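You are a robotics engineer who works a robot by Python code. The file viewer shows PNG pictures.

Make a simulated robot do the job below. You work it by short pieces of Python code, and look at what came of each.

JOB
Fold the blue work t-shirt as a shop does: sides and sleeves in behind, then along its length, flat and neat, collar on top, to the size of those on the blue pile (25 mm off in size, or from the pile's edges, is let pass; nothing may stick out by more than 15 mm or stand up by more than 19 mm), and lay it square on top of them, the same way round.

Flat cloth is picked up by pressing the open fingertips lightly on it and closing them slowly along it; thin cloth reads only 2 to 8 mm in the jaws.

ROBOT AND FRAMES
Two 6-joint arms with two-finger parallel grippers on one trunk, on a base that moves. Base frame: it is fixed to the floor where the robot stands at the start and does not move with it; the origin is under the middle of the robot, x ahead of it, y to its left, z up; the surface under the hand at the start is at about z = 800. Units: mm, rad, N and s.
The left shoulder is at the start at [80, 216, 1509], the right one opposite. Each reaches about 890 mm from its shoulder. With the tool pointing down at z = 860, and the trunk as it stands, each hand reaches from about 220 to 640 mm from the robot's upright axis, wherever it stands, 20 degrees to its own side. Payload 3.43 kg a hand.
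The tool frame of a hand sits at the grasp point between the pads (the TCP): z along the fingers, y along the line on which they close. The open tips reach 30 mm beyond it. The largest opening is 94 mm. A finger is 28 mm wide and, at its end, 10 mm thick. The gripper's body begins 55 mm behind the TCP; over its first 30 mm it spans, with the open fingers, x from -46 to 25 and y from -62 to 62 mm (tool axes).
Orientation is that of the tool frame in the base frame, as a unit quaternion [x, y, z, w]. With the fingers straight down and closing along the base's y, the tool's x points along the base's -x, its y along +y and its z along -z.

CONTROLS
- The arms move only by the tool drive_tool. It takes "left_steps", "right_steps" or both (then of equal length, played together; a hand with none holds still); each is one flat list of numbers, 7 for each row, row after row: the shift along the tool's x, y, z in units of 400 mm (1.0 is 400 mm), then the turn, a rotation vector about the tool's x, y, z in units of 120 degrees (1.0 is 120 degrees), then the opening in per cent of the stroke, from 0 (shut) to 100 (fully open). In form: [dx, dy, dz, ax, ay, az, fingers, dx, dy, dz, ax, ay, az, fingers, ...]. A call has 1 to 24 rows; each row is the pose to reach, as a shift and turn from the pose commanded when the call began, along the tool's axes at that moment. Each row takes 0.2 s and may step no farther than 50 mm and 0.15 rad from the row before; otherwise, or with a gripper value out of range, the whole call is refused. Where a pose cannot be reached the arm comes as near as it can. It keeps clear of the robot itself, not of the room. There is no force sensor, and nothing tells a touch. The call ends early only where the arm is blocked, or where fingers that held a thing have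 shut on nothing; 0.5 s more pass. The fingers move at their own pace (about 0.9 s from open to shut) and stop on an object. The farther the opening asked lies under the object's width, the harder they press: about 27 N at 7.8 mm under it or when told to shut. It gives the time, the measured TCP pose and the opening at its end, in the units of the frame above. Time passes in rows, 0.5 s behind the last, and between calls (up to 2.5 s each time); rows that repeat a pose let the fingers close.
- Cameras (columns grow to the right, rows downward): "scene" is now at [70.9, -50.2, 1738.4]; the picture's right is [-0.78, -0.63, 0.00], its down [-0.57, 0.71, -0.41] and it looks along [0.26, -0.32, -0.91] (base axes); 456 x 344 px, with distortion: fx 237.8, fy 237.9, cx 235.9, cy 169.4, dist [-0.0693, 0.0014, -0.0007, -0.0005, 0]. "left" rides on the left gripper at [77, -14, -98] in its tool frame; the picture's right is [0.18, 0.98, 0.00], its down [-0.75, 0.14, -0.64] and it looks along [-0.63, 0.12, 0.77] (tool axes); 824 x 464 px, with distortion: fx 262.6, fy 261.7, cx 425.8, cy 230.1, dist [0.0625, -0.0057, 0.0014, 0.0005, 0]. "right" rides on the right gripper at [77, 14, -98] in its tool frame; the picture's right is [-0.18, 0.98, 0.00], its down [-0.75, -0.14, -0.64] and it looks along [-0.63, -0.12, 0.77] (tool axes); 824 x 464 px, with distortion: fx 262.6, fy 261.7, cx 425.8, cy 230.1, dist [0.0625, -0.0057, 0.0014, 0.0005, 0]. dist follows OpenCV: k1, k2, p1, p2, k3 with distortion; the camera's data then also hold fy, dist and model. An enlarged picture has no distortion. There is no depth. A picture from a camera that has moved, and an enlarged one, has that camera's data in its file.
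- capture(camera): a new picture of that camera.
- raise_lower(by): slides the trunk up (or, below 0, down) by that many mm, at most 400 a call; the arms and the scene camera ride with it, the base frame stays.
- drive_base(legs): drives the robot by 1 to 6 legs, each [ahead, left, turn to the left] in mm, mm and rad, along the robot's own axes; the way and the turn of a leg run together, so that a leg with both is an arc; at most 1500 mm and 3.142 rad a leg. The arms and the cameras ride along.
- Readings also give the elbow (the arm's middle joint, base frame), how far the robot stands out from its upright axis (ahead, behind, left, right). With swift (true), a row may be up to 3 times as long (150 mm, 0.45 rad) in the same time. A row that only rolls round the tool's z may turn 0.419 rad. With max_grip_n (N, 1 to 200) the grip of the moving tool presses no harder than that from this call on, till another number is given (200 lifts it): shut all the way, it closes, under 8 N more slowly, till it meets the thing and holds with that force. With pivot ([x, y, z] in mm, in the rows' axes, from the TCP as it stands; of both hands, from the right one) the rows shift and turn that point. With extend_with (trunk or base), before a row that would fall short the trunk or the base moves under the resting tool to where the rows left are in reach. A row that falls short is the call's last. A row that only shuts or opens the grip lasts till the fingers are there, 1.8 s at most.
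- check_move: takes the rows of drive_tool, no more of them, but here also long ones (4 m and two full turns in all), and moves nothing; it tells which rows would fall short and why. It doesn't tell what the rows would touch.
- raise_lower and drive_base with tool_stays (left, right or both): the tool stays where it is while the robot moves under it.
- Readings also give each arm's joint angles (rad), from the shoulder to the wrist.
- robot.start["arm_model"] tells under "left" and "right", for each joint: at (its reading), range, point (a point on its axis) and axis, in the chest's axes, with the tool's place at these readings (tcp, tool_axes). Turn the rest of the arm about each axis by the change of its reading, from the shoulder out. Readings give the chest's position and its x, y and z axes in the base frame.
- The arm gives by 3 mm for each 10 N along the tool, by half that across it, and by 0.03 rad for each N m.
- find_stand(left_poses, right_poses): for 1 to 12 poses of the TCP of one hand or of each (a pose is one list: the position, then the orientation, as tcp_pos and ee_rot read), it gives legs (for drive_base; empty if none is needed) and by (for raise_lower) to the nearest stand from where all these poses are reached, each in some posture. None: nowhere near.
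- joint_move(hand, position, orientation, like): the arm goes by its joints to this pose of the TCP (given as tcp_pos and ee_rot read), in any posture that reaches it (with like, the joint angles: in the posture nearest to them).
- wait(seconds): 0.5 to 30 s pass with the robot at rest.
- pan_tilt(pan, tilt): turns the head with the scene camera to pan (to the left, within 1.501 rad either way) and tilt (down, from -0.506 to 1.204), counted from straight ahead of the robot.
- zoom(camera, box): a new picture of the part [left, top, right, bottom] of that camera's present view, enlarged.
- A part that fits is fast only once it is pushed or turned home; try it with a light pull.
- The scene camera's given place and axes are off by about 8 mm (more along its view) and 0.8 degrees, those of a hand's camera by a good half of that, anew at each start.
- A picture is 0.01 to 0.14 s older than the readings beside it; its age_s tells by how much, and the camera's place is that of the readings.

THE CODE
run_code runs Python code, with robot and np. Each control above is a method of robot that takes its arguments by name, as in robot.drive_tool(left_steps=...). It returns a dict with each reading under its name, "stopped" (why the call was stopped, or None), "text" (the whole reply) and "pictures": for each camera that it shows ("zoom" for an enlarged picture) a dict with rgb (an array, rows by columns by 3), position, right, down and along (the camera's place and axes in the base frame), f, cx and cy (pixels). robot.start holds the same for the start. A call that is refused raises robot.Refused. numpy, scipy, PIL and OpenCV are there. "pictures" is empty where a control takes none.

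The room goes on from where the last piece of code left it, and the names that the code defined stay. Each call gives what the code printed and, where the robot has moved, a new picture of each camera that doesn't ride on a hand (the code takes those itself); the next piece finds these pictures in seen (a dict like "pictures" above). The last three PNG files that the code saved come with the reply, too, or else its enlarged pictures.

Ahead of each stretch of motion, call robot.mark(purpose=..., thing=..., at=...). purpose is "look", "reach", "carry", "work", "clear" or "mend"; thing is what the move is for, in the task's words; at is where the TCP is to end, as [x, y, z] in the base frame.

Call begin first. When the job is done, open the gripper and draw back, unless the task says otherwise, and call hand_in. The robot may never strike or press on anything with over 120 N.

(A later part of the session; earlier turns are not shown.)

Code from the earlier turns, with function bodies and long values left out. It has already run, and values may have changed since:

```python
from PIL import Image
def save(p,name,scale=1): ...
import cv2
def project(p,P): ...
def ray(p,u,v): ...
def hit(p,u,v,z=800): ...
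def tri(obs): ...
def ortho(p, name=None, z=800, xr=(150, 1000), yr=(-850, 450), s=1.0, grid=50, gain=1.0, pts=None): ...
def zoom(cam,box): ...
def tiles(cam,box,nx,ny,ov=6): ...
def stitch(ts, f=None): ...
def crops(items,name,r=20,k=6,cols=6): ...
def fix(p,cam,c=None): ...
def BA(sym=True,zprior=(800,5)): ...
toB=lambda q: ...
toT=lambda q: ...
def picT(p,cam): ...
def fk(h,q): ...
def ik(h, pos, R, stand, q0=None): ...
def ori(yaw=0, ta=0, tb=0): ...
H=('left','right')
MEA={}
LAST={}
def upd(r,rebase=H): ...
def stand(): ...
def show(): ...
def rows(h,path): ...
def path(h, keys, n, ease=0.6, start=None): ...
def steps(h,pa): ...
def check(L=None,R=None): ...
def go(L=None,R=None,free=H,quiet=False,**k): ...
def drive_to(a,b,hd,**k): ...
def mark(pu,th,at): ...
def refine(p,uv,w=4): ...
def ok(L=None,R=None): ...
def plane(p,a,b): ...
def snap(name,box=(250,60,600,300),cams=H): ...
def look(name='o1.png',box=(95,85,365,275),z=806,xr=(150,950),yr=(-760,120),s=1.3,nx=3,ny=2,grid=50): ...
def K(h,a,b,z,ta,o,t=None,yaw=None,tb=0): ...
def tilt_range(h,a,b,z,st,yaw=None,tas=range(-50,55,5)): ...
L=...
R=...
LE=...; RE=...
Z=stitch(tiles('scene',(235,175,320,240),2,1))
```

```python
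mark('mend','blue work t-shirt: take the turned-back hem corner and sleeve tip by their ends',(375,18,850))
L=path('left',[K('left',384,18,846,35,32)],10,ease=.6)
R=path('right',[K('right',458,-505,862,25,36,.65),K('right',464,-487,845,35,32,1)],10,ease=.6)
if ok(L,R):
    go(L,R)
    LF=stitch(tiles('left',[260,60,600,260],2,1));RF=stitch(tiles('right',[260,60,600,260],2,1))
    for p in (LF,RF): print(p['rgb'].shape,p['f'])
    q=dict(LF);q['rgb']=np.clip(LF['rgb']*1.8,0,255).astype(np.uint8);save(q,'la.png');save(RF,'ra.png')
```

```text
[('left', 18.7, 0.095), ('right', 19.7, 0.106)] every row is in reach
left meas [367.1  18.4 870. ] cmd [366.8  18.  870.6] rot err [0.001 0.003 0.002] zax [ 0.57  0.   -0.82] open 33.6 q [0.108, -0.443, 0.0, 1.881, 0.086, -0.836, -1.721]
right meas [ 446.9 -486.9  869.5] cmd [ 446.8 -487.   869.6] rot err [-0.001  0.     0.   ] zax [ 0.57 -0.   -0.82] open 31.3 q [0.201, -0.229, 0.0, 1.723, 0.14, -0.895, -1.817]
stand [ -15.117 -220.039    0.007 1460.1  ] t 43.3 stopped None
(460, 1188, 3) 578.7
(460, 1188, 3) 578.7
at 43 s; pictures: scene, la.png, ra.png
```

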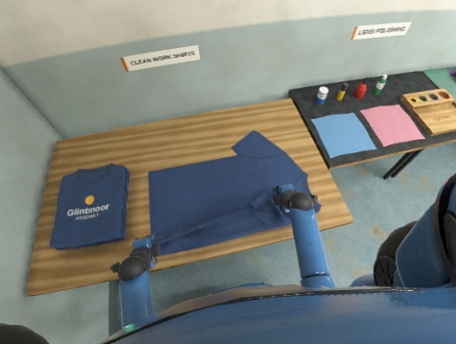

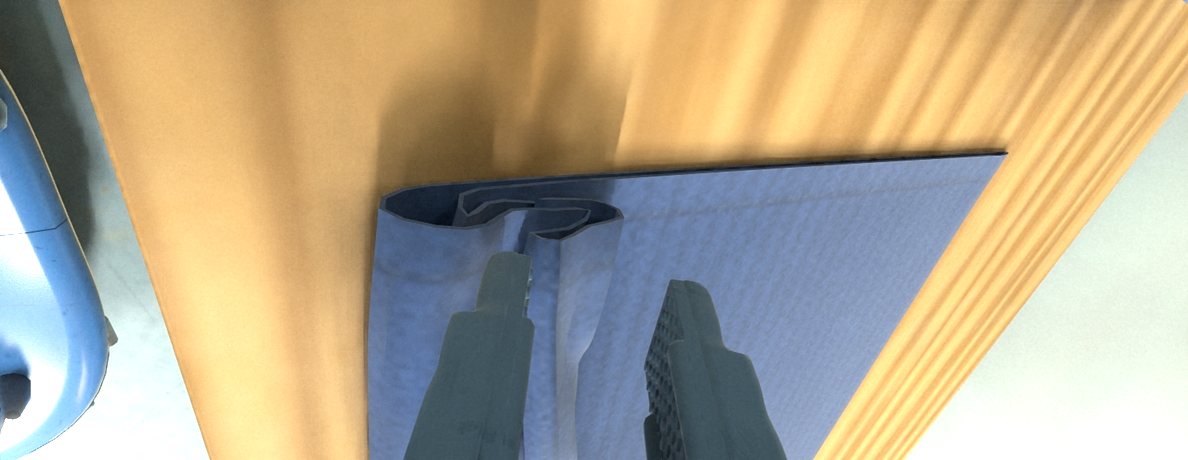

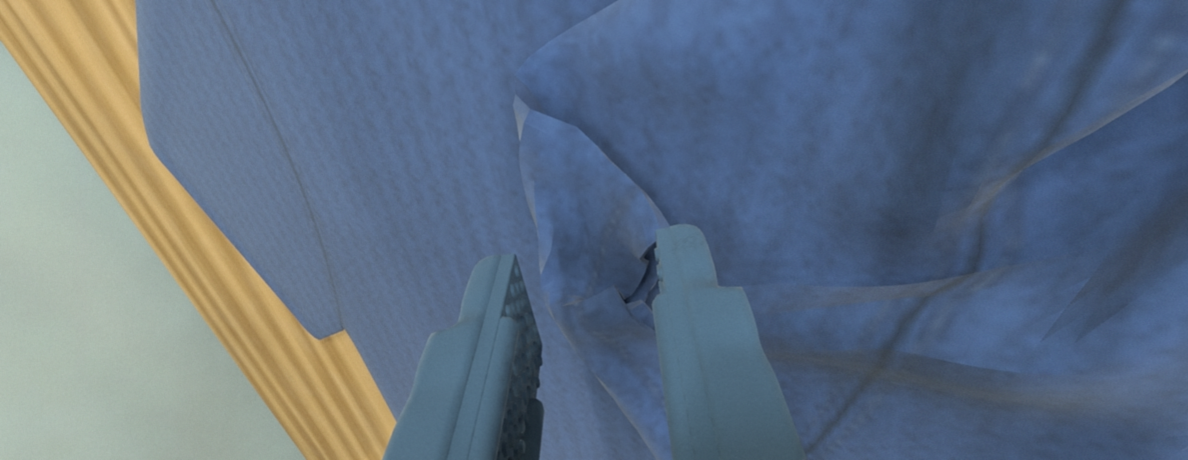

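```python
def sideview(p,name,axis,val,ur,zr=(790,860),s=8,gain=1.0,grid=10,flip=False):
    us=np.arange(ur[0],ur[1],1/s);zs=np.arange(zr[1],zr[0],-1/s);Z,U=np.meshgrid(zs,us,indexing='ij');V=np.full_like(U,val)
    P=np.stack([U,V,Z] if axis==1 else [V,U,Z],-1)
    uv=np.nan_to_num(project(p,P),nan=-10).astype(np.float32)
    im=np.clip(cv2.remap(p['rgb'],uv[...,0],uv[...,1],cv2.INTER_CUBIC)*float(gain),0,255).astype(np.uint8);ov=im.copy()
    for u in range(int(np.ceil(ur[0]/grid)*grid),int(ur[1]),grid):
        c=int((u-ur[0])*s);cv2.line(ov,(c,0),(c,im.shape[0]),(255,255,255),1)
    for z in range(int(np.ceil(zr[0]/grid)*grid),int(zr[1]),grid):
        c=int((zr[1]-z)*s);cv2.line(ov,(0,c),(im.shape[1],c),(255,255,255),1)
    im=cv2.addWeighted(ov,.25,im,.75,0)
    for u in range(int(np.ceil(ur[0]/grid)*grid),int(ur[1]),grid*2): cv2.putText(im,str(u),(int((u-ur[0])*s)+2,12),0,.4,(255,255,0),1)
    for z in range(int(np.ceil(zr[0]/grid)*grid),int(zr[1]),grid): cv2.putText(im,str(z),(2,int((zr[1]-z)*s)-2),0,.4,(255,255,0),1)
    Image.fromarray(im).save(name)
lf,le,rf,re_=picT(LF,'left'),picT(LE,'left'),picT(RF,'right'),picT(RE,'right')
print('lip corner',tri([(lf,528,232),(le,497,178)]))
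print('lip apex',tri([(lf,624,215),(le,577,179)]))
print('fold',tri([(lf,381,205),(le,413,138)]))
print('far hem',tri([(lf,1007,153),(le,1159,275)]))
print('sleeve apex end',tri([(rf,515,95),(re_,628,304)]))
print('sleeve notch',tri([(rf,625,300),(re_,694,381)]),tri([(rf,613,287),(re_,676,391)]))
print('tip',tri([(rf,672,232),(re_,711,350)]))
# finger corners as the cameras place them
for h,p,uv in (('left',lf,[(529,255),(671,280)]),('right',rf,[(657,229),(516,254)])):
    P,R_,o=MEA[h]
    for u,v in uv:
        d=R_.T@ray(p,u,v);o_=R_.T@(p['position']-P);print(h,o,(o_+d*(30-o_[2])/d[2]).round(1))
sideview(lf,'o1.png',1,36,(320,460),gain=2)
```

```text
lip corner (array([379.31894574,  27.33868855, 820.47453904]), [np.float64(0.5422766868374396), np.float64(0.5422766868375563)])
lip apex (array([413.79982249,  30.66497878, 819.55940098]), [np.float64(1.4571014020669382), np.float64(1.4571014020668902)])
fold (array([341.6650511 ,  35.33716544, 812.68610826]), [np.float64(0.32109158940557103), np.float64(0.32109158940554383)])
far hem (array([726.3419511 ,  31.08570349, 803.9701442 ]), [np.float64(0.25563142786693216), np.float64(0.2556314278668392)])
sleeve apex end (array([ 501.21527292, -524.35361651,  818.06962788]), [np.float64(1.74033986848426), np.float64(1.7403398684841633)])
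sleeve notch (array([ 473.36458818, -465.41267196,  821.96519701]), [np.float64(0.8103282433178621), np.float64(0.8103282433179262)]) (array([ 487.66395339, -456.61662167,  812.37436132]), [np.float64(3.5160442631723146), np.float64(3.5160442631723736)])
tip (array([ 459.0329977 , -485.07222196,  815.60653622]), [np.float64(0.7848738694778109), np.float64(0.7848738694778017)])
left 33.6 [ 11.7 -16.8  30. ]
left 33.6 [11.1 20.1 30. ]
right 31.3 [10.7 16.9 30. ]
right 31.3 [ 10.4 -17.7  30. ]
at 43 s; pictures: o1.png
```

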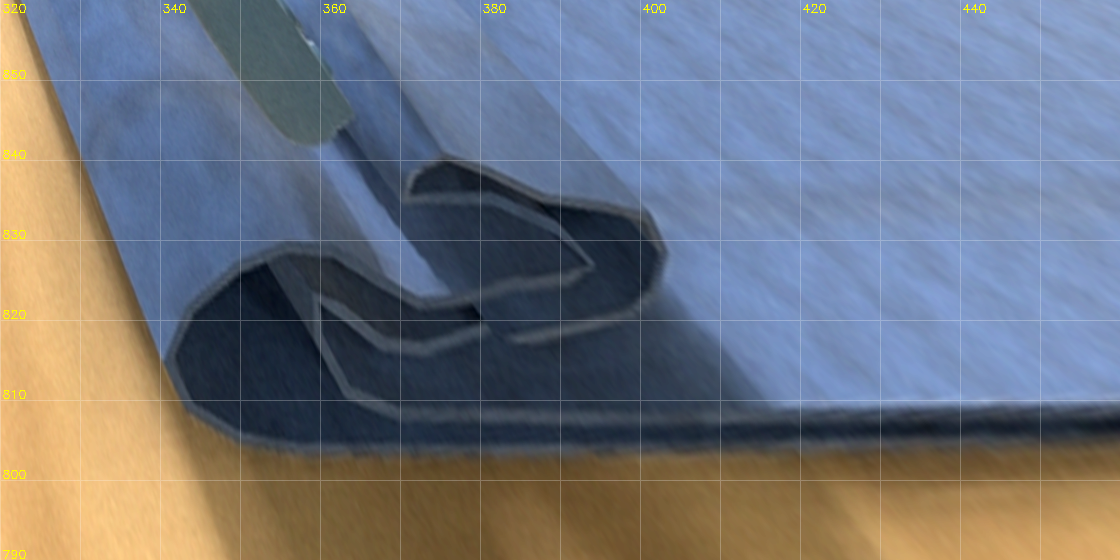

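```python
L=path('left',[K('left',385,15,829,24,32,.6),K('left',389,14,818.5,20,32,1)],7,ease=.8)
R=path('right',[K('right',465,-487,828,24,32,.6),K('right',468,-487,817,20,32,1)],7,ease=.8)
def snap2(name,box=(330,100,530,230),gl=1.8,gr=1.1):
    zs=[zoom(c,box) for c in H]
    Image.fromarray(np.hstack([np.clip(z['rgb']*float(g),0,255).astype(np.uint8) for z,g in zip(zs,(gl,gr))])).save(name);return zs
if ok(L,R):
    go(L,R,free=());zs=snap2('h.png')
```

```text
[('left', 6.6, 0.076), ('right', 6.7, 0.077)] every row is in reach
left meas [378.4  14.2 846.1] cmd [378.7  14.  846.7] rot err [ 0.004 -0.001  0.002] zax [ 0.34  0.   -0.94] open 33.6 q [0.063, -0.29, 0.0, 1.777, 0.021, -1.136, -1.646]
right meas [ 457.6 -487.2  844.8] cmd [ 457.7 -487.   845.2] rot err [ 0.005 -0.004 -0.001] zax [ 0.35  0.   -0.94] open 31.3 q [0.171, -0.073, 0.0, 1.576, 0.066, -1.155, -1.749]
stand [ -15.018 -220.023    0.007 1460.1  ] t 45.1 stopped None
at 45 s; pictures: scene, h.png
```

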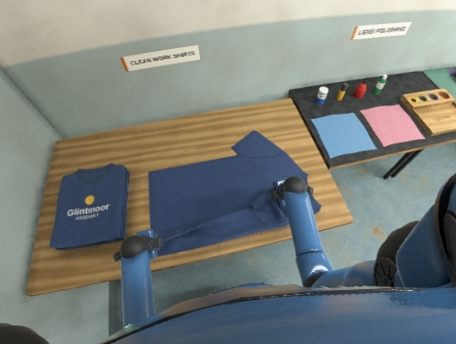

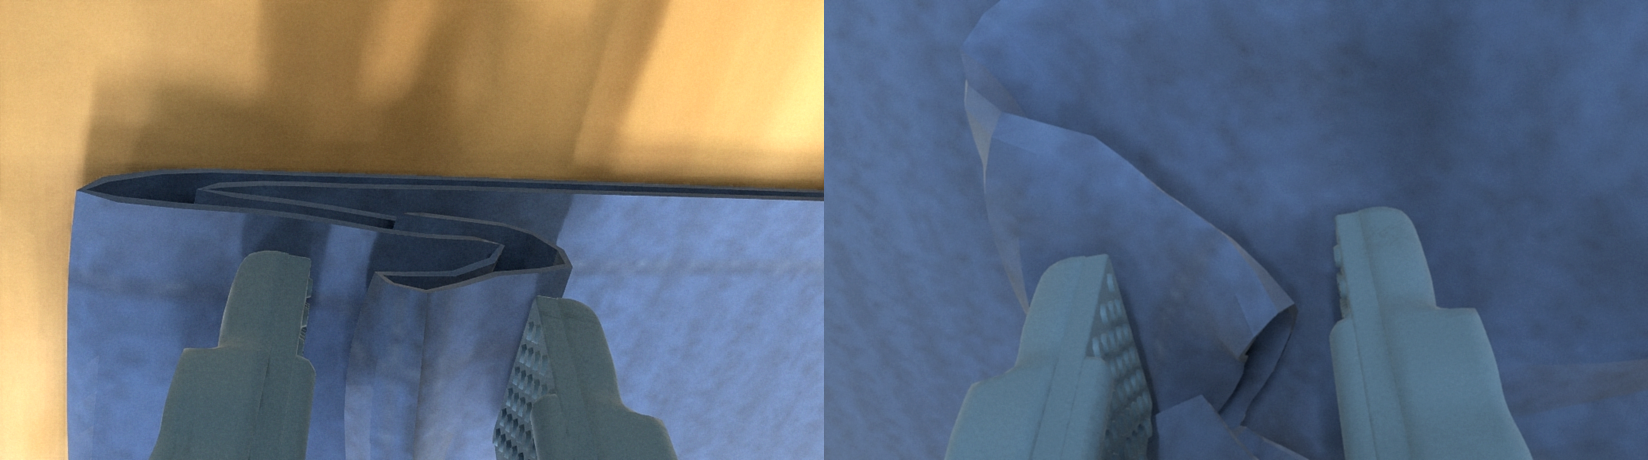

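```python
ops=[26,20,14,0,0]
L=[K('left',389+6*f,14,818.5-3*f,20,o) for f,o in zip((.3,.6,.9,1,1),ops)]
R=[K('right',468+4*f,-487,817-3.5*f,20,o) for f,o in zip((.3,.6,.9,1,1),ops)]
go(L,R,free=());zs=snap2('h.png')
```

```text
left meas [384.5  13.6 843.2] cmd [384.7  14.  843.7] rot err [ 0.004 -0.001  0.002] zax [ 0.34  0.   -0.94] open 2.5 q [0.059, -0.272, 0.0, 1.752, 0.021, -1.131, -1.642]
right meas [ 462.  -487.3  841.1] cmd [ 461.7 -487.   841.7] rot err [ 0.005 -0.001 -0.001] zax [ 0.34  0.   -0.94] open 2.5 q [0.169, -0.058, 0.0, 1.548, 0.065, -1.145, -1.747]
stand [ -15.117 -220.039    0.007 1460.1  ] t 51.3 stopped None
at 51 s; pictures: scene, h.png
```

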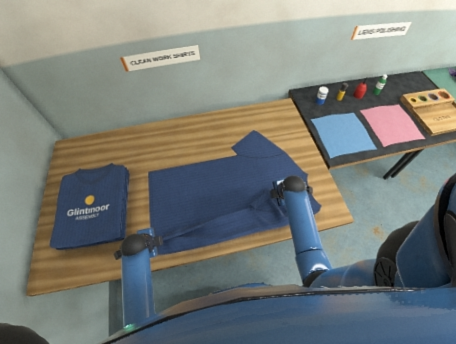

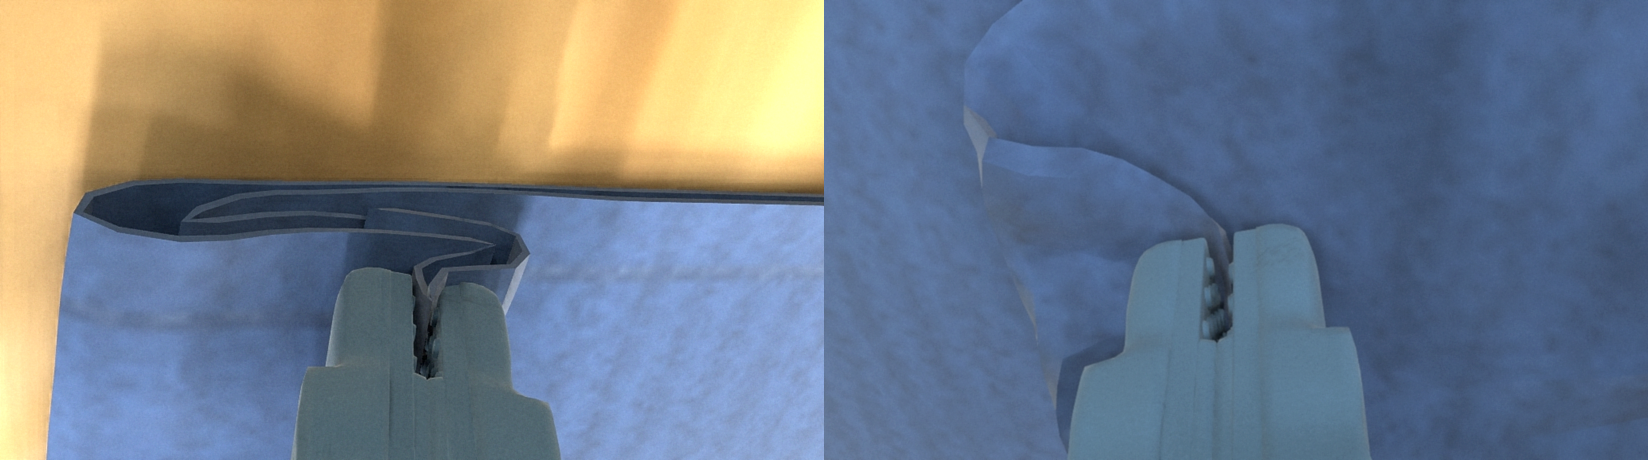

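```python
show()
mark('mend','blue work t-shirt: hang out the near side and sleeve',(345,-487,1090))
L=path('left',[K('left',392,14,850,16,0,.4),K('left',362,14,926,10,0,1)],14,ease=.6)
R=path('right',[K('right',452,-487,925,22,0,.45),K('right',362,-487,1064,30,0,1)],14,ease=.6)
if ok(L,R):
    go(L,R)
    S=stitch(tiles('scene',(110,130,365,300),3,2));save(S,'s.png');zs=snap('h.png',box=(0,0,824,464))
```

```text
left meas [384.5  13.6 843.2] cmd [384.7  14.  843.7] rot err [ 0.004 -0.001  0.002] zax [ 0.34  0.   -0.94] open 2.5 q [0.059, -0.272, 0.0, 1.752, 0.021, -1.131, -1.642]
right meas [ 462.  -487.3  841.1] cmd [ 461.7 -487.   841.7] rot err [ 0.005 -0.001 -0.001] zax [ 0.34  0.   -0.94] open 2.5 q [0.169, -0.058, 0.0, 1.548, 0.065, -1.145, -1.747]
stand [ -15.117 -220.039    0.007 1460.1  ] t 51.3 stopped None
[('left', 13.9, 0.02), ('right', 31.1, 0.029)] every row is in reach
left meas [356.6  13.3 955. ] cmd [356.8  14.  955.5] rot err [-0.002 -0.003  0.001] zax [ 0.18 -0.   -0.98] open 2.5 q [0.061, -0.26, 0.0, 2.124, 0.014, -1.688, -1.635]
right meas [ 348.2 -487.  1089. ] cmd [ 347. -487. 1090.] rot err [ 0.005  0.006 -0.002] zax [ 0.49  0.   -0.87] open 2.5 q [0.291, -0.349, 0.0, 2.56, 0.143, -1.71, -1.794]
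stand [ -14.92  -220.008    0.007 1460.1  ] t 54.7 stopped None
at 55 s; pictures: scene, s.png, h.png
```

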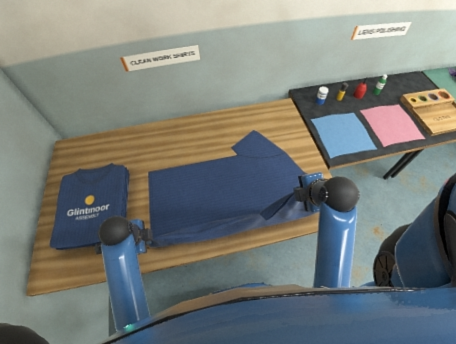

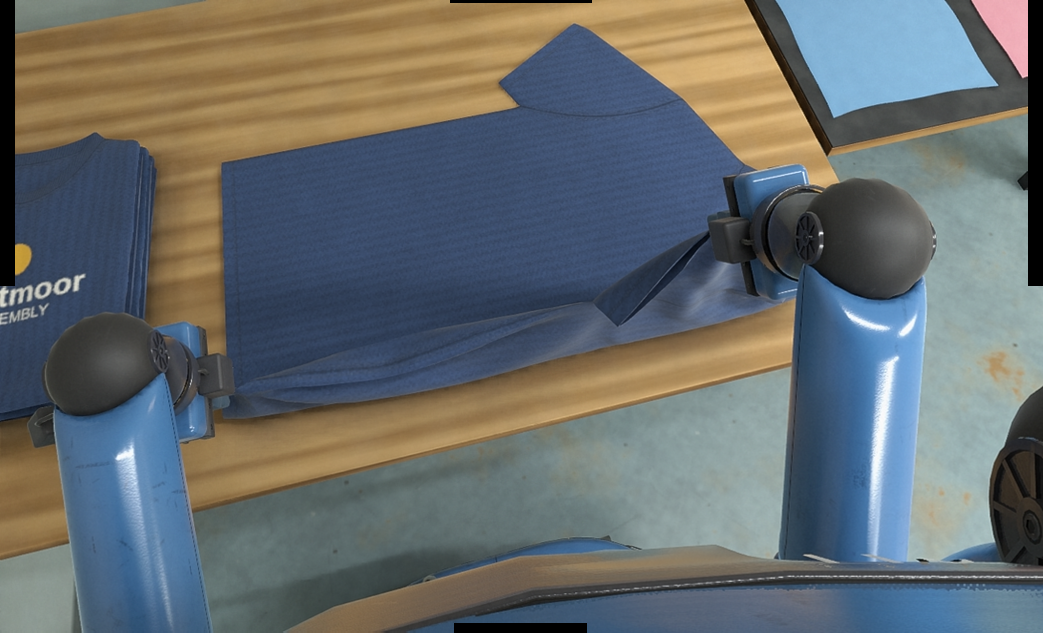

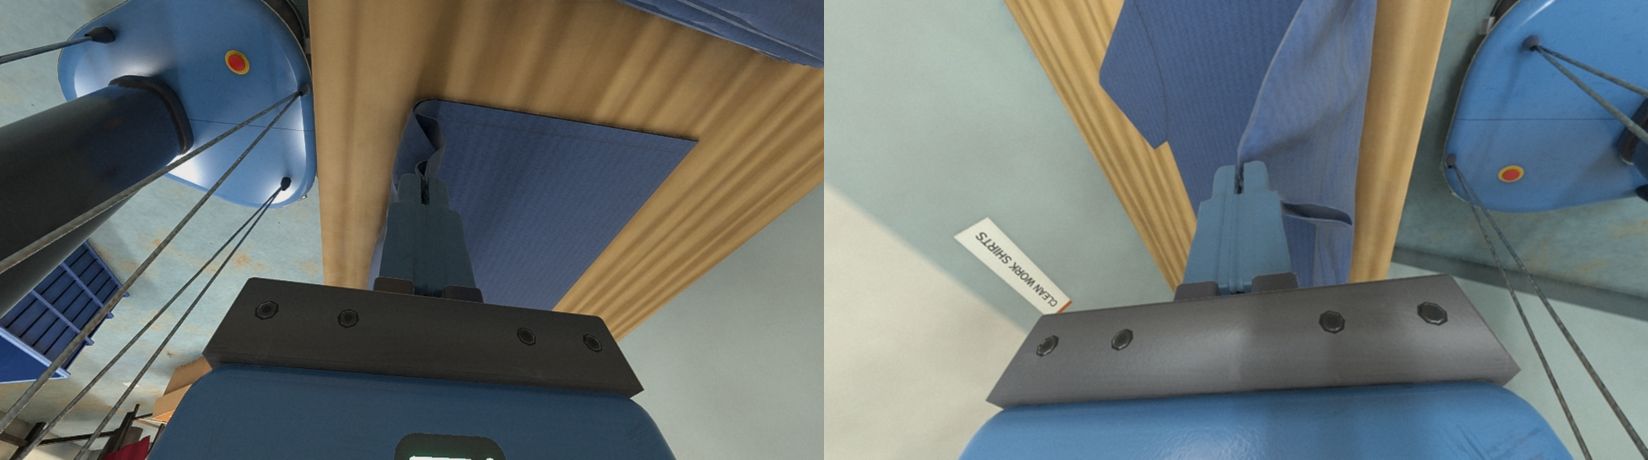

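```python
done=False
for a_,z_,ta in ((265,1000,12),(280,1005,13),(295,1012,15)):
    L=path('left',[K('left',335,20,906,2,0,.5),K('left',312,24,886,-4,0,1)],9,ease=.7)
    R=path('right',[K('right',(362+a_)/2-4,-487,(1064+z_)/2-3,(30+ta)/2-1,0,.5),K('right',a_,-487,z_,ta,0,1)],9,ease=.7)
    if ok(L,R): go(L,R);done=True;break
if done:
    S=stitch(tiles('scene',(110,130,365,300),3,2));save(S,'s.png');zs=snap('h.png',box=(0,0,824,464))
```

```text
[('left', 11.0, 0.048), ('right', 20.0, 0.058)] right hand would fall short: row 7, 8, 9 (row 7: the arm would meet the robot's body; short by 14.0 mm and 0.035 rad; no clear posture reaches the last pose from here; it does with the base -71.0 mm ahead and 71.0 to the left; it does with the tool turned by [-0.209, -0.157, -0.035] rad about the base axes; with extend_with the robot looks for a place from which the rows are in reach)
[('left', 11.0, 0.048), ('right', 17.3, 0.054)] every row is in reach
left meas [314.3  24.4 915.9] cmd [314.1  24.  915.9] rot err [ 0.005 -0.003  0.002] zax [-0.07  0.   -1.  ] open 2.5 q [0.094, -0.248, 0.0, 2.0, -0.012, -1.817, -1.676]
right meas [ 272.4 -487.4 1034.3] cmd [ 273.3 -487.  1034.2] rot err [-0.    -0.008 -0.   ] zax [ 0.23 -0.   -0.97] open 2.5 q [0.326, -0.473, 0.0, 2.522, 0.077, -1.824, -1.862]
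stand [ -15.232 -219.956    0.007 1460.1  ] t 57.6 stopped None
at 58 s; pictures: scene, s.png, h.png
```

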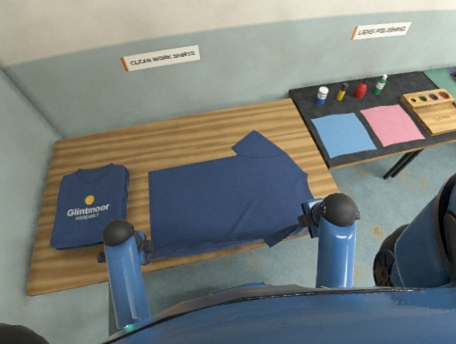

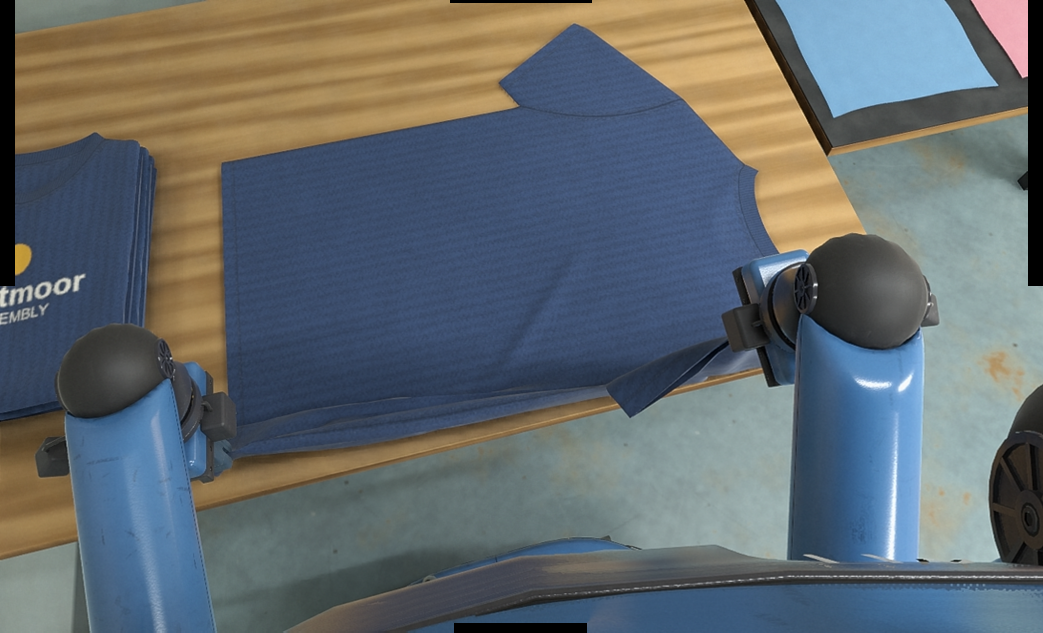

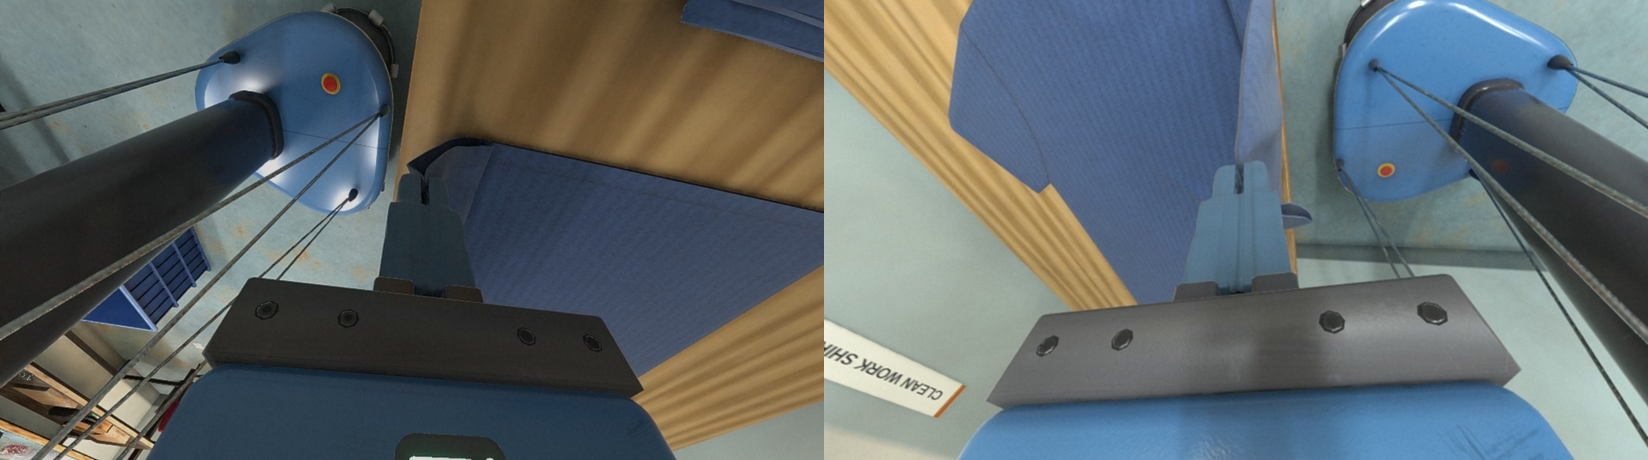

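```python
mark('work','blue work t-shirt: fold the near side and sleeve in',(550,-487,850))
L=path('left',[K('left',336,24,898,-5,0,.22),K('left',384,24,858,-16,0,.6),K('left',421,23,820,-32,0,1)],20,ease=.6)
R=path('right',[K('right',330,-487,1027,20,0,.22),K('right',452,-487,927,5,0,.6),K('right',542,-487,821,-14,0,1)],20,ease=.6)
if ok(L,R):
    go(L,R)
    S=look(box=(110,115,365,290));save(S,'s.png');zs=snap('h.png',box=(100,0,724,350))
```

```text
[('left', 16.3, 0.05), ('right', 40.0, 0.061)] every row is in reach
left meas [436.3  22.5 845.7] cmd [436.9  23.  845.4] rot err [-0.001  0.002 -0.001] zax [-0.53 -0.   -0.85] open 2.5 q [0.049, 0.449, 0.0, 0.819, -0.028, -1.827, -1.627]
right meas [ 549.3 -487.5  850.4] cmd [ 549.3 -487.   850.1] rot err [-0.006 -0.002  0.003] zax [-0.24 -0.01 -0.97] open 2.5 q [0.103, 0.654, 0.0, 0.559, -0.03, -1.456, -1.663]
stand [ -15.018 -220.023    0.007 1460.1  ] t 62.9 stopped None
at 63 s; pictures: scene, o1.png, s.png, h.png
```

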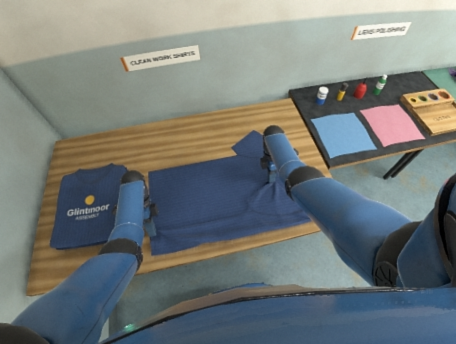

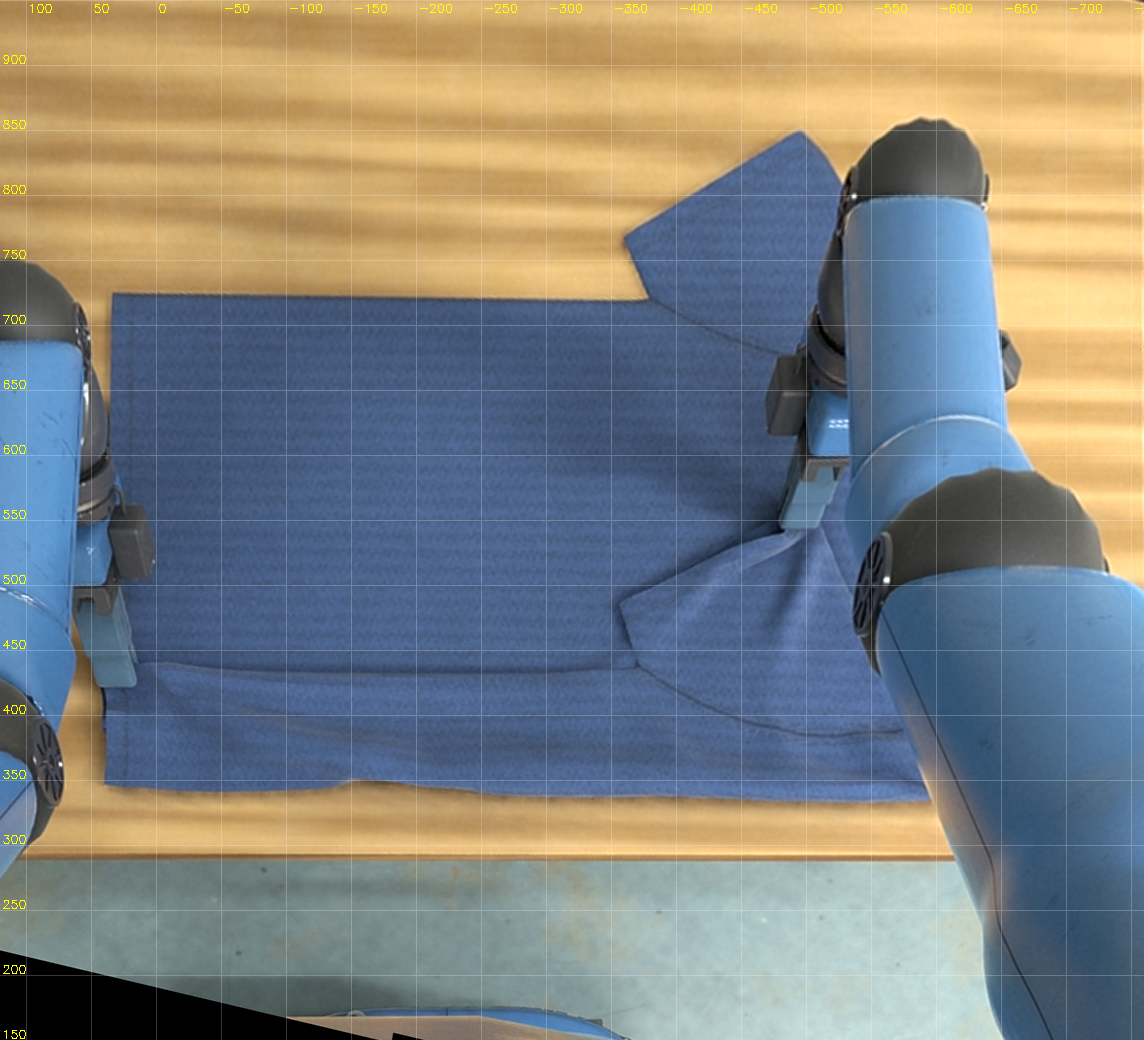

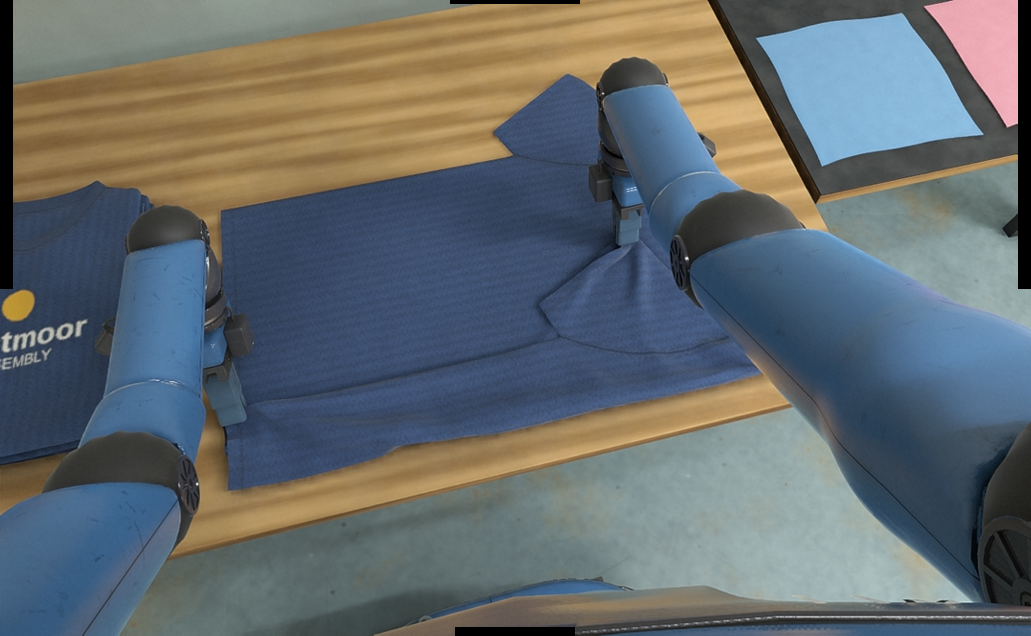

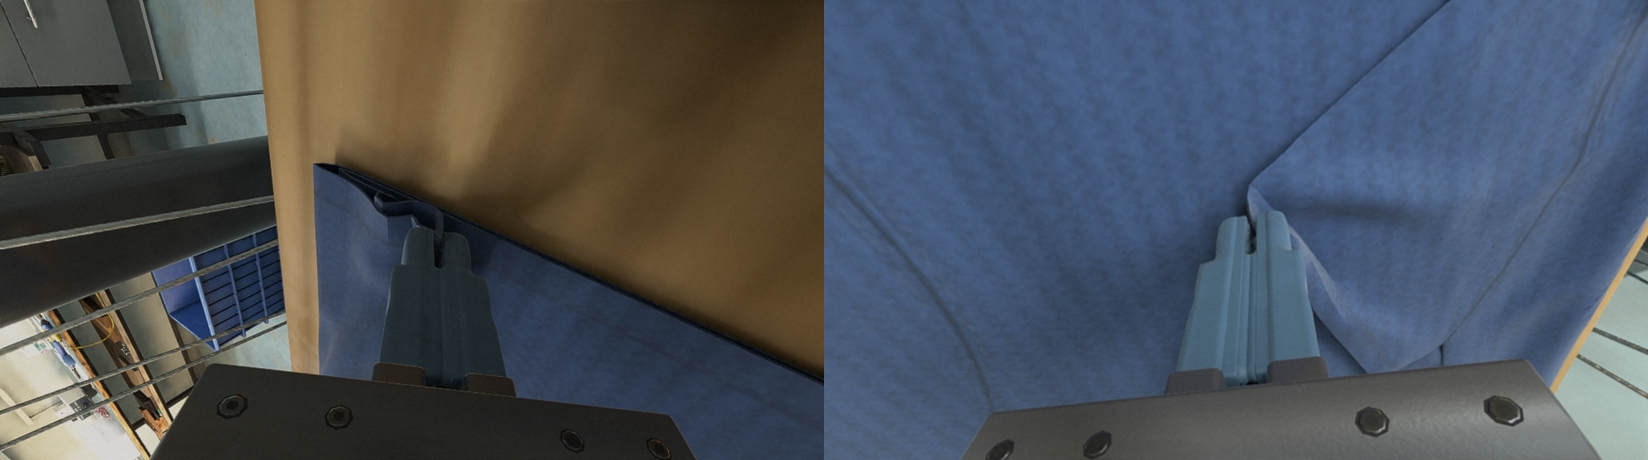

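```python
L=path('left',[K('left',434,23,817,-32,0)],4,ease=.6)
R=path('right',[K('right',551,-487,817,-13,0)],4,ease=.6)
if ok(L,R):
    go(L,R)
    S=look(box=(125,160,330,275),xr=(280,640),s=1.6,nx=3,ny=2,grid=20);zs=snap2('h.png',box=(280,80,600,280))
```

```text
[('left', 4.8, 0.001), ('right', 3.3, 0.006)] every row is in reach
left meas [449.7  23.3 842.1] cmd [449.9  23.  842.4] rot err [-0.004  0.002 -0.   ] zax [-0.53 -0.   -0.85] open 2.5 q [0.049, 0.522, 0.0, 0.681, -0.028, -1.763, -1.625]
right meas [ 557.5 -487.2  845.6] cmd [ 557.7 -487.   846.2] rot err [ 0.001  0.006 -0.006] zax [-0.23  0.   -0.97] open 2.5 q [0.105, 0.74, 0.0, 0.379, -0.019, -1.351, -1.656]
stand [ -14.935 -219.909    0.007 1460.1  ] t 64.3 stopped None
at 64 s; pictures: scene, o1.png, h.png
```

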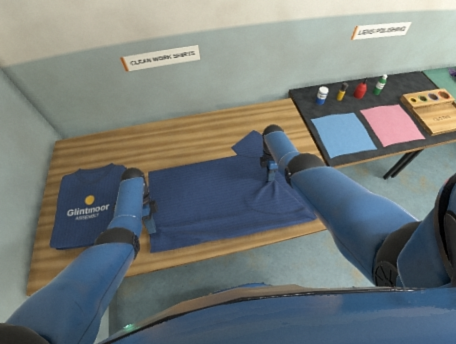

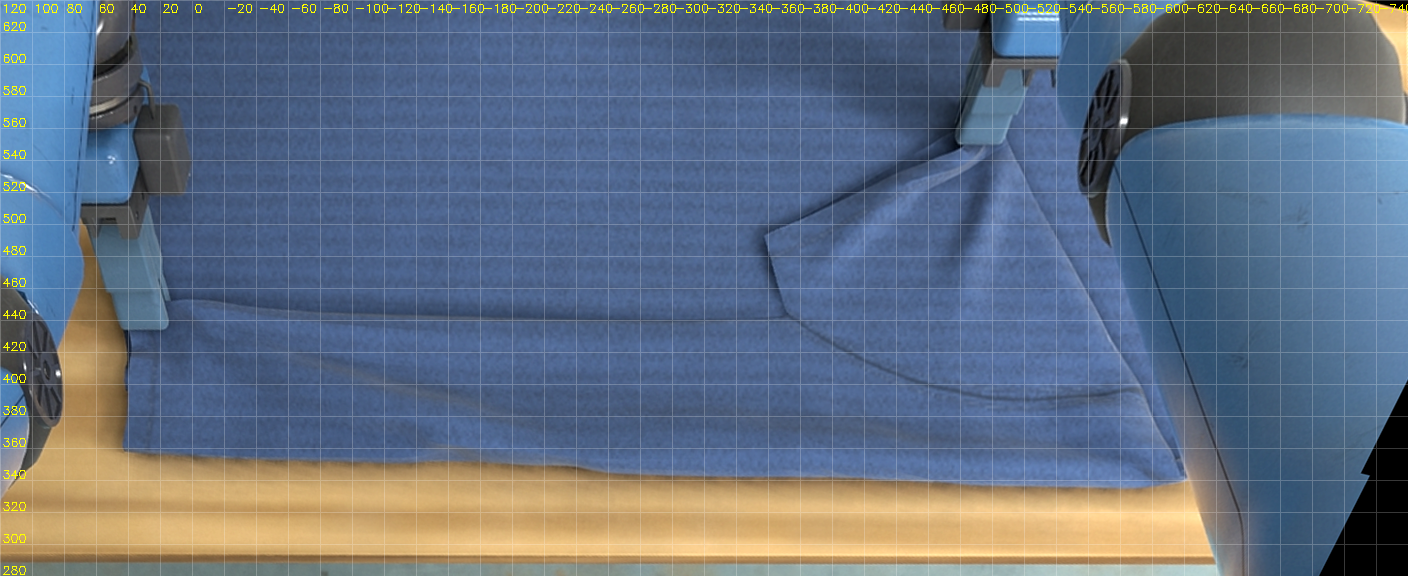

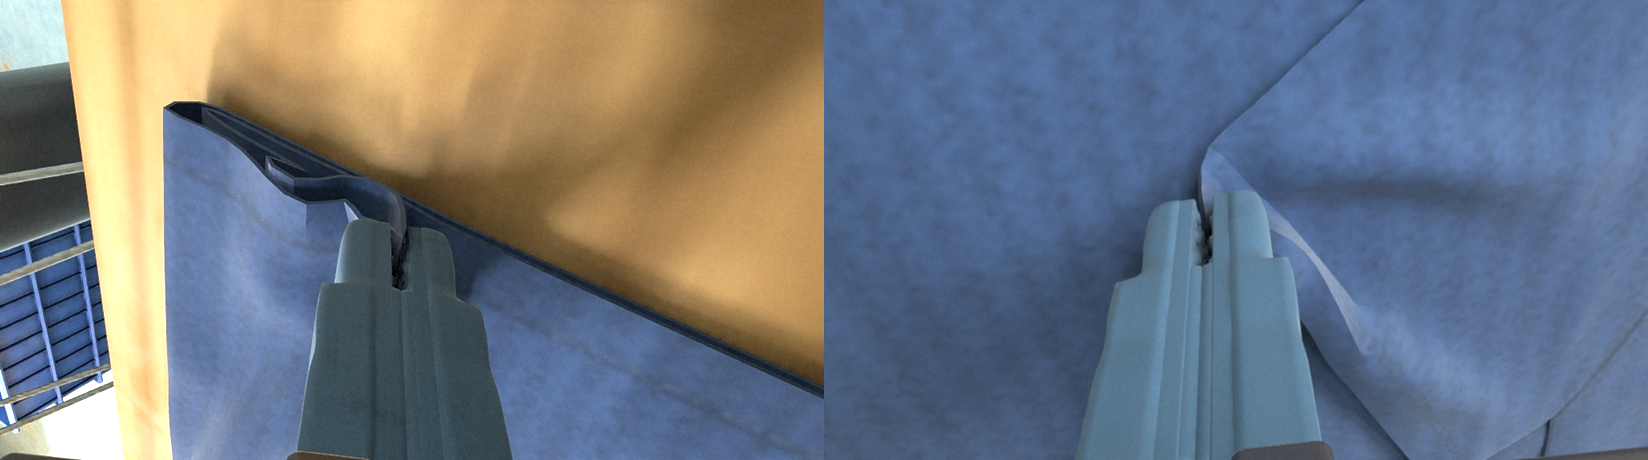

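```python
for st in [(95,-255,np.radians(10),1330),(100,-255,np.radians(12),1350),(105,-250,np.radians(10),1350)]:
    print(st)
    for h,a,b,z,ta in [('left',710,14,802,0),('right',835,-494,802,0),('right',835,-494,850,0),('left',630,14,870,15),('right',616,-494,1010,35),('left',585,14,820,35),('right',428,-494,822,35)]:
        p,R_,_=K(h,a,b,z,ta,0);q,e,pts=ik(h,p,R_,st,q0=LAST[h+'_joint angles']);print('  ',h,a,z,q.round(2),round(e,1),pts[3].round(0))
mark('clear','blue work t-shirt: near side',(560,-487,1030))
L=path('left',[K('left',435,23,819,-32,14,.1),K('left',440,23,830,-30,30,.22),K('left',490,21,900,-8,34,.6),K('left',540,18,1000,12,34,1)],16,ease=.3)
R=path('right',[K('right',553,-487,819,-12,14,.1),K('right',557,-487,830,-8,30,.22),K('right',575,-487,900,3,34,.6),K('right',600,-487,1000,12,34,1)],16,ease=.3)
if ok(L,R):
    go(L,R)
    S=look(box=(110,115,365,290))
    RE=stitch(tiles('right',[0,0,824,330],3,2),f=450);LE=stitch(tiles('left',[0,0,824,330],3,2),f=450)
    save(RE,'ra.png');save(LE,'la.png')
```

```text
(95, -255, np.float64(0.17453292519943295), 1330)
   left 710 802 [-0.1   0.68  0.    0.89 -0.   -1.57 -1.65] 0.0 [ 393.  -10. 1073.]
   right 835 802 [ 0.24  1.03  0.    0.22 -0.   -1.23 -1.64] 4.9 [ 540. -475. 1175.]
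   right 835 850 [ 0.24  0.92  0.    0.6  -0.   -1.52 -1.64] 0.0 [ 521. -474. 1139.]
   left 630 870 [-0.08  0.27  0.    1.75  0.03 -1.76 -1.66] 0.0 [269. -16. 991.]
   right 616 1010 [ 0.32  0.05  0.    2.45  0.09 -1.89 -1.66] 0.0 [ 264. -461.  970.]
   left 585 820 [-0.04 -0.1   0.    1.93  0.08 -1.23 -1.71] 0.0 [137. -29. 966.]
   right 428 822 [ 0.63 -0.77  0.    2.36  0.3  -1.05 -2.11] 0.0 [   8. -353. 1045.]
(100, -255, np.float64(0.20943951023931956), 1350)
   left 710 802 [-0.14  0.71  0.    0.78 -0.   -1.49 -1.64] 0.0 [ 397.   -8. 1100.]
   right 835 802 [ 0.28  1.    0.    0.22 -0.   -1.2  -1.64] 3.8 [ 546. -473. 1184.]
   right 835 850 [ 0.28  0.86  0.    0.64 -0.   -1.51 -1.64] 0.0 [ 521. -471. 1143.]
   left 630 870 [-0.11  0.26  0.    1.7   0.02 -1.7  -1.66] 0.0 [ 263.  -15. 1010.]
   right 616 1010 [ 0.38 -0.03  0.    2.46  0.1  -1.82 -1.69] 0.0 [ 249. -454.  987.]
   left 585 820 [-0.08 -0.1   0.    1.87  0.08 -1.16 -1.71] 0.0 [134. -27. 986.]
   right 428 822 [ 0.78 -0.79  0.    2.31  0.37 -1.01 -2.25] 0.0 [  27. -325. 1069.]
(105, -250, np.float64(0.17453292519943295), 1350)
   left 710 802 [-0.11  0.65  0.    0.89 -0.   -1.54 -1.64] 0.0 [ 394.   -7. 1084.]
   right 835 802 [ 0.25  1.    0.    0.22 -0.   -1.2  -1.64] 5.0 [ 544. -472. 1184.]
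   right 835 850 [ 0.25  0.88  0.    0.62 -0.   -1.49 -1.64] 0.0 [ 522. -471. 1146.]
   left 630 870 [-0.09  0.23  0.    1.75  0.02 -1.72 -1.65] 0.0 [ 264.  -13. 1006.]
   right 616 1010 [ 0.35 -0.02  0.    2.45  0.1  -1.82 -1.69] 0.0 [ 249. -453.  987.]
   left 585 820 [-0.05 -0.14  0.    1.9   0.08 -1.16 -1.7 ] 0.0 [134. -25. 986.]
   right 428 822 [ 0.74 -0.78  0.    2.3   0.37 -1.02 -2.25] 0.0 [  27. -326. 1068.]
[('left', 20.2, 0.082), ('right', 17.4, 0.041)] every row is in reach
left meas [ 534.2   17.1 1028.8] cmd [ 533.8   18.  1029.3] rot err [ 0.003 -0.001 -0.004] zax [ 0.21  0.   -0.98] open 34.0 q [0.04, 0.258, 0.0, 1.78, 0.009, -1.829, -1.62]
right meas [ 593.  -487.5 1030.4] cmd [ 593.8 -487.  1029.3] rot err [0.    0.001 0.004] zax [ 0.21  0.   -0.98] open 33.8 q [0.115, 0.414, 0.0, 1.552, 0.023, -1.759, -1.677]
stand [ -14.821 -219.992    0.007 1460.1  ] t 68.7 stopped None
at 69 s; pictures: scene, o1.png, ra.png, la.png
```

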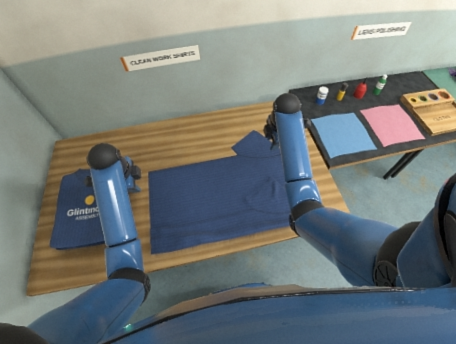

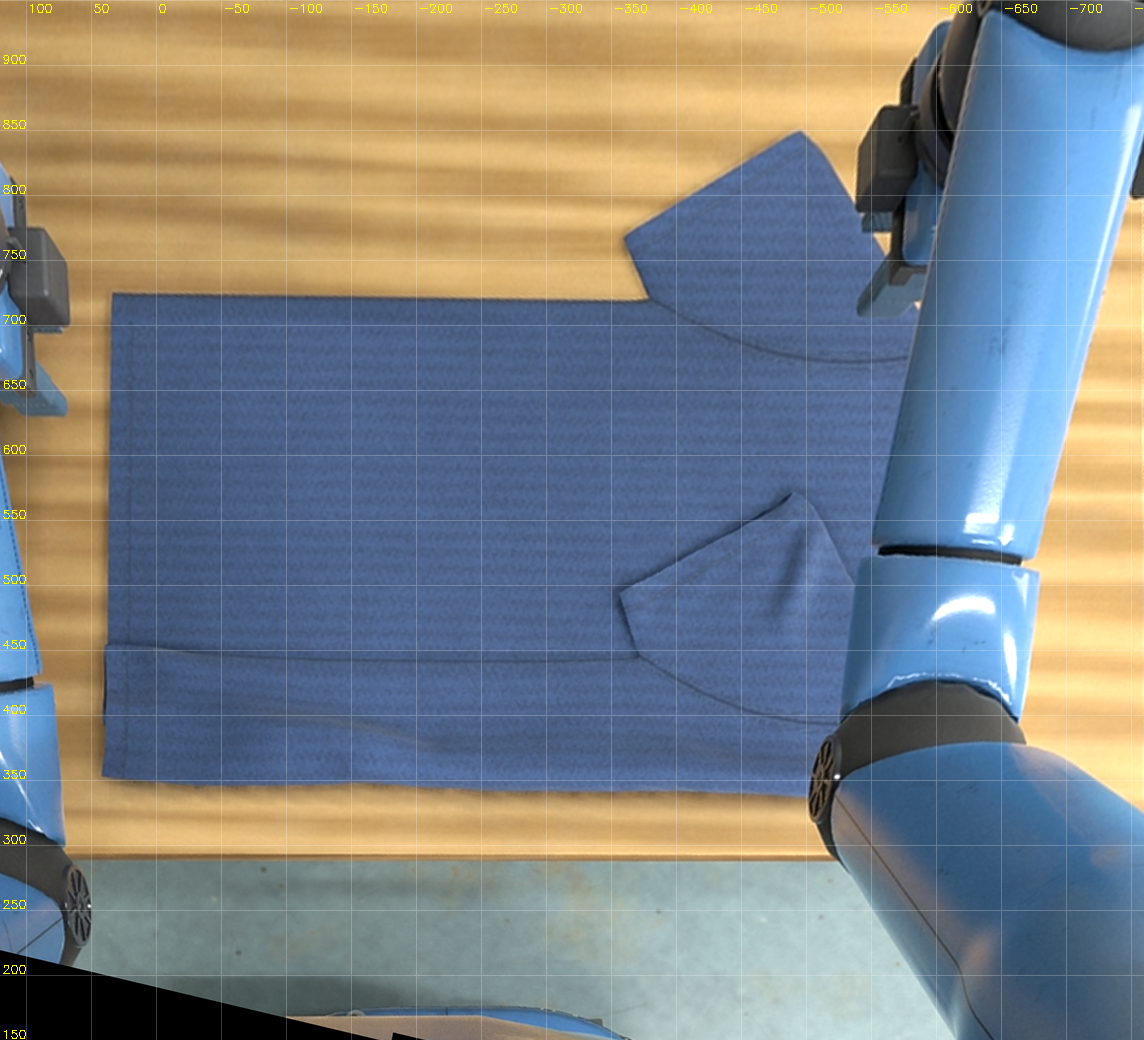

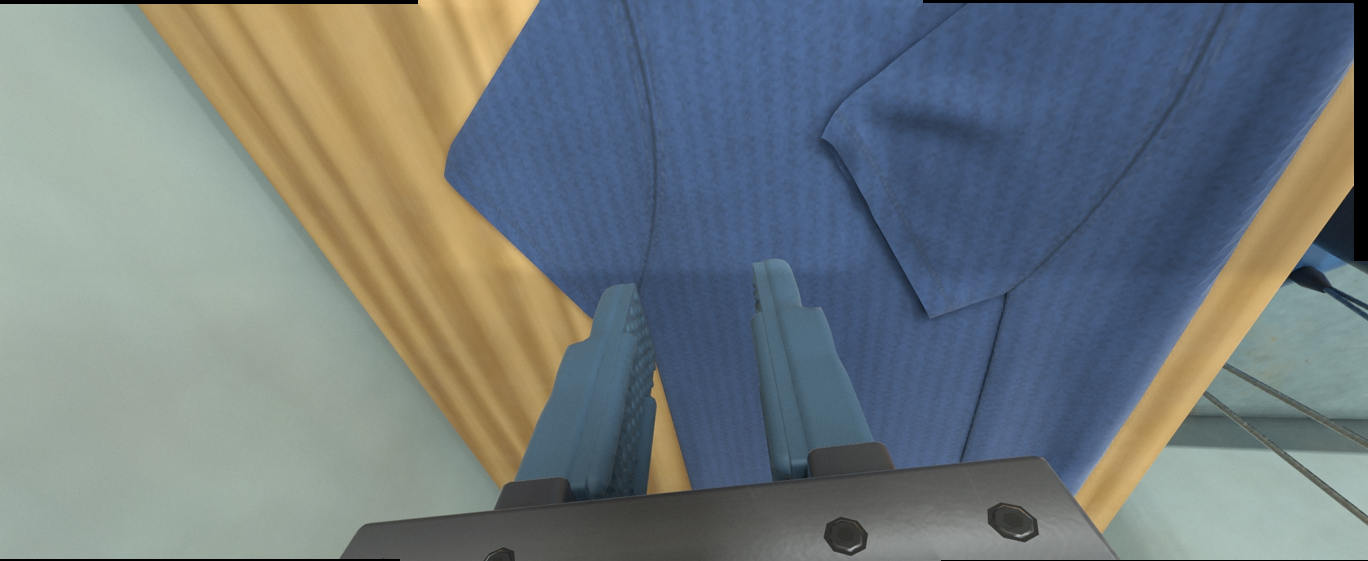

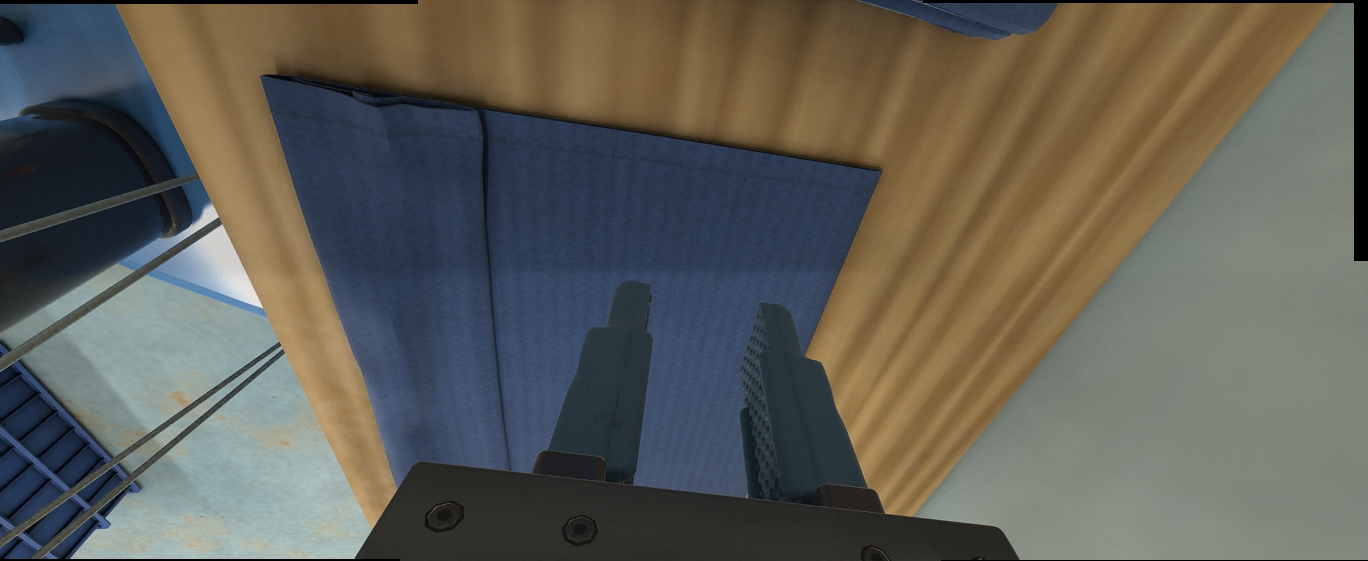

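```python
mark('reach','blue work t-shirt: far hem corner and far sleeve tip',(835,-494,832))
r=drive_to(100,-255,np.radians(12))
if not r['stopped']:
    r=robot.raise_lower(by=-145);upd(r);show()
    S=look(box=(130,70,420,290))
    save(S,'s.png')
```

```text
left meas [ 588.4   87.4 1028. ] cmd [ 588.4   87.4 1028. ] rot err [0. 0. 0.] zax [ 0.2   0.04 -0.98] open 34.0 q [0.04, 0.258, 0.0, 1.78, 0.009, -1.829, -1.62]
right meas [ 748.3 -394.4 1028.9] cmd [ 748.3 -394.4 1028.9] rot err [0. 0. 0.] zax [ 0.2   0.04 -0.98] open 33.8 q [0.113, 0.412, 0.0, 1.552, 0.023, -1.754, -1.677]
stand [  99.226 -255.667    0.211 1460.1  ] t 70.9 stopped None
left meas [586.6  87.5 885. ] cmd [586.6  87.5 885. ] rot err [0. 0. 0.] zax [ 0.2   0.04 -0.98] open 34.0 q [0.042, 0.258, 0.0, 1.782, 0.009, -1.831, -1.621]
right meas [ 747.  -394.4  885.9] cmd [ 747.  -394.4  885.9] rot err [0. 0. 0.] zax [ 0.21  0.04 -0.98] open 33.8 q [0.113, 0.414, 0.0, 1.552, 0.023, -1.754, -1.676]
stand [  96.856 -256.04     0.211 1315.5  ] t 73.3 stopped None
at 73 s; pictures: scene, o1.png, s.png
```

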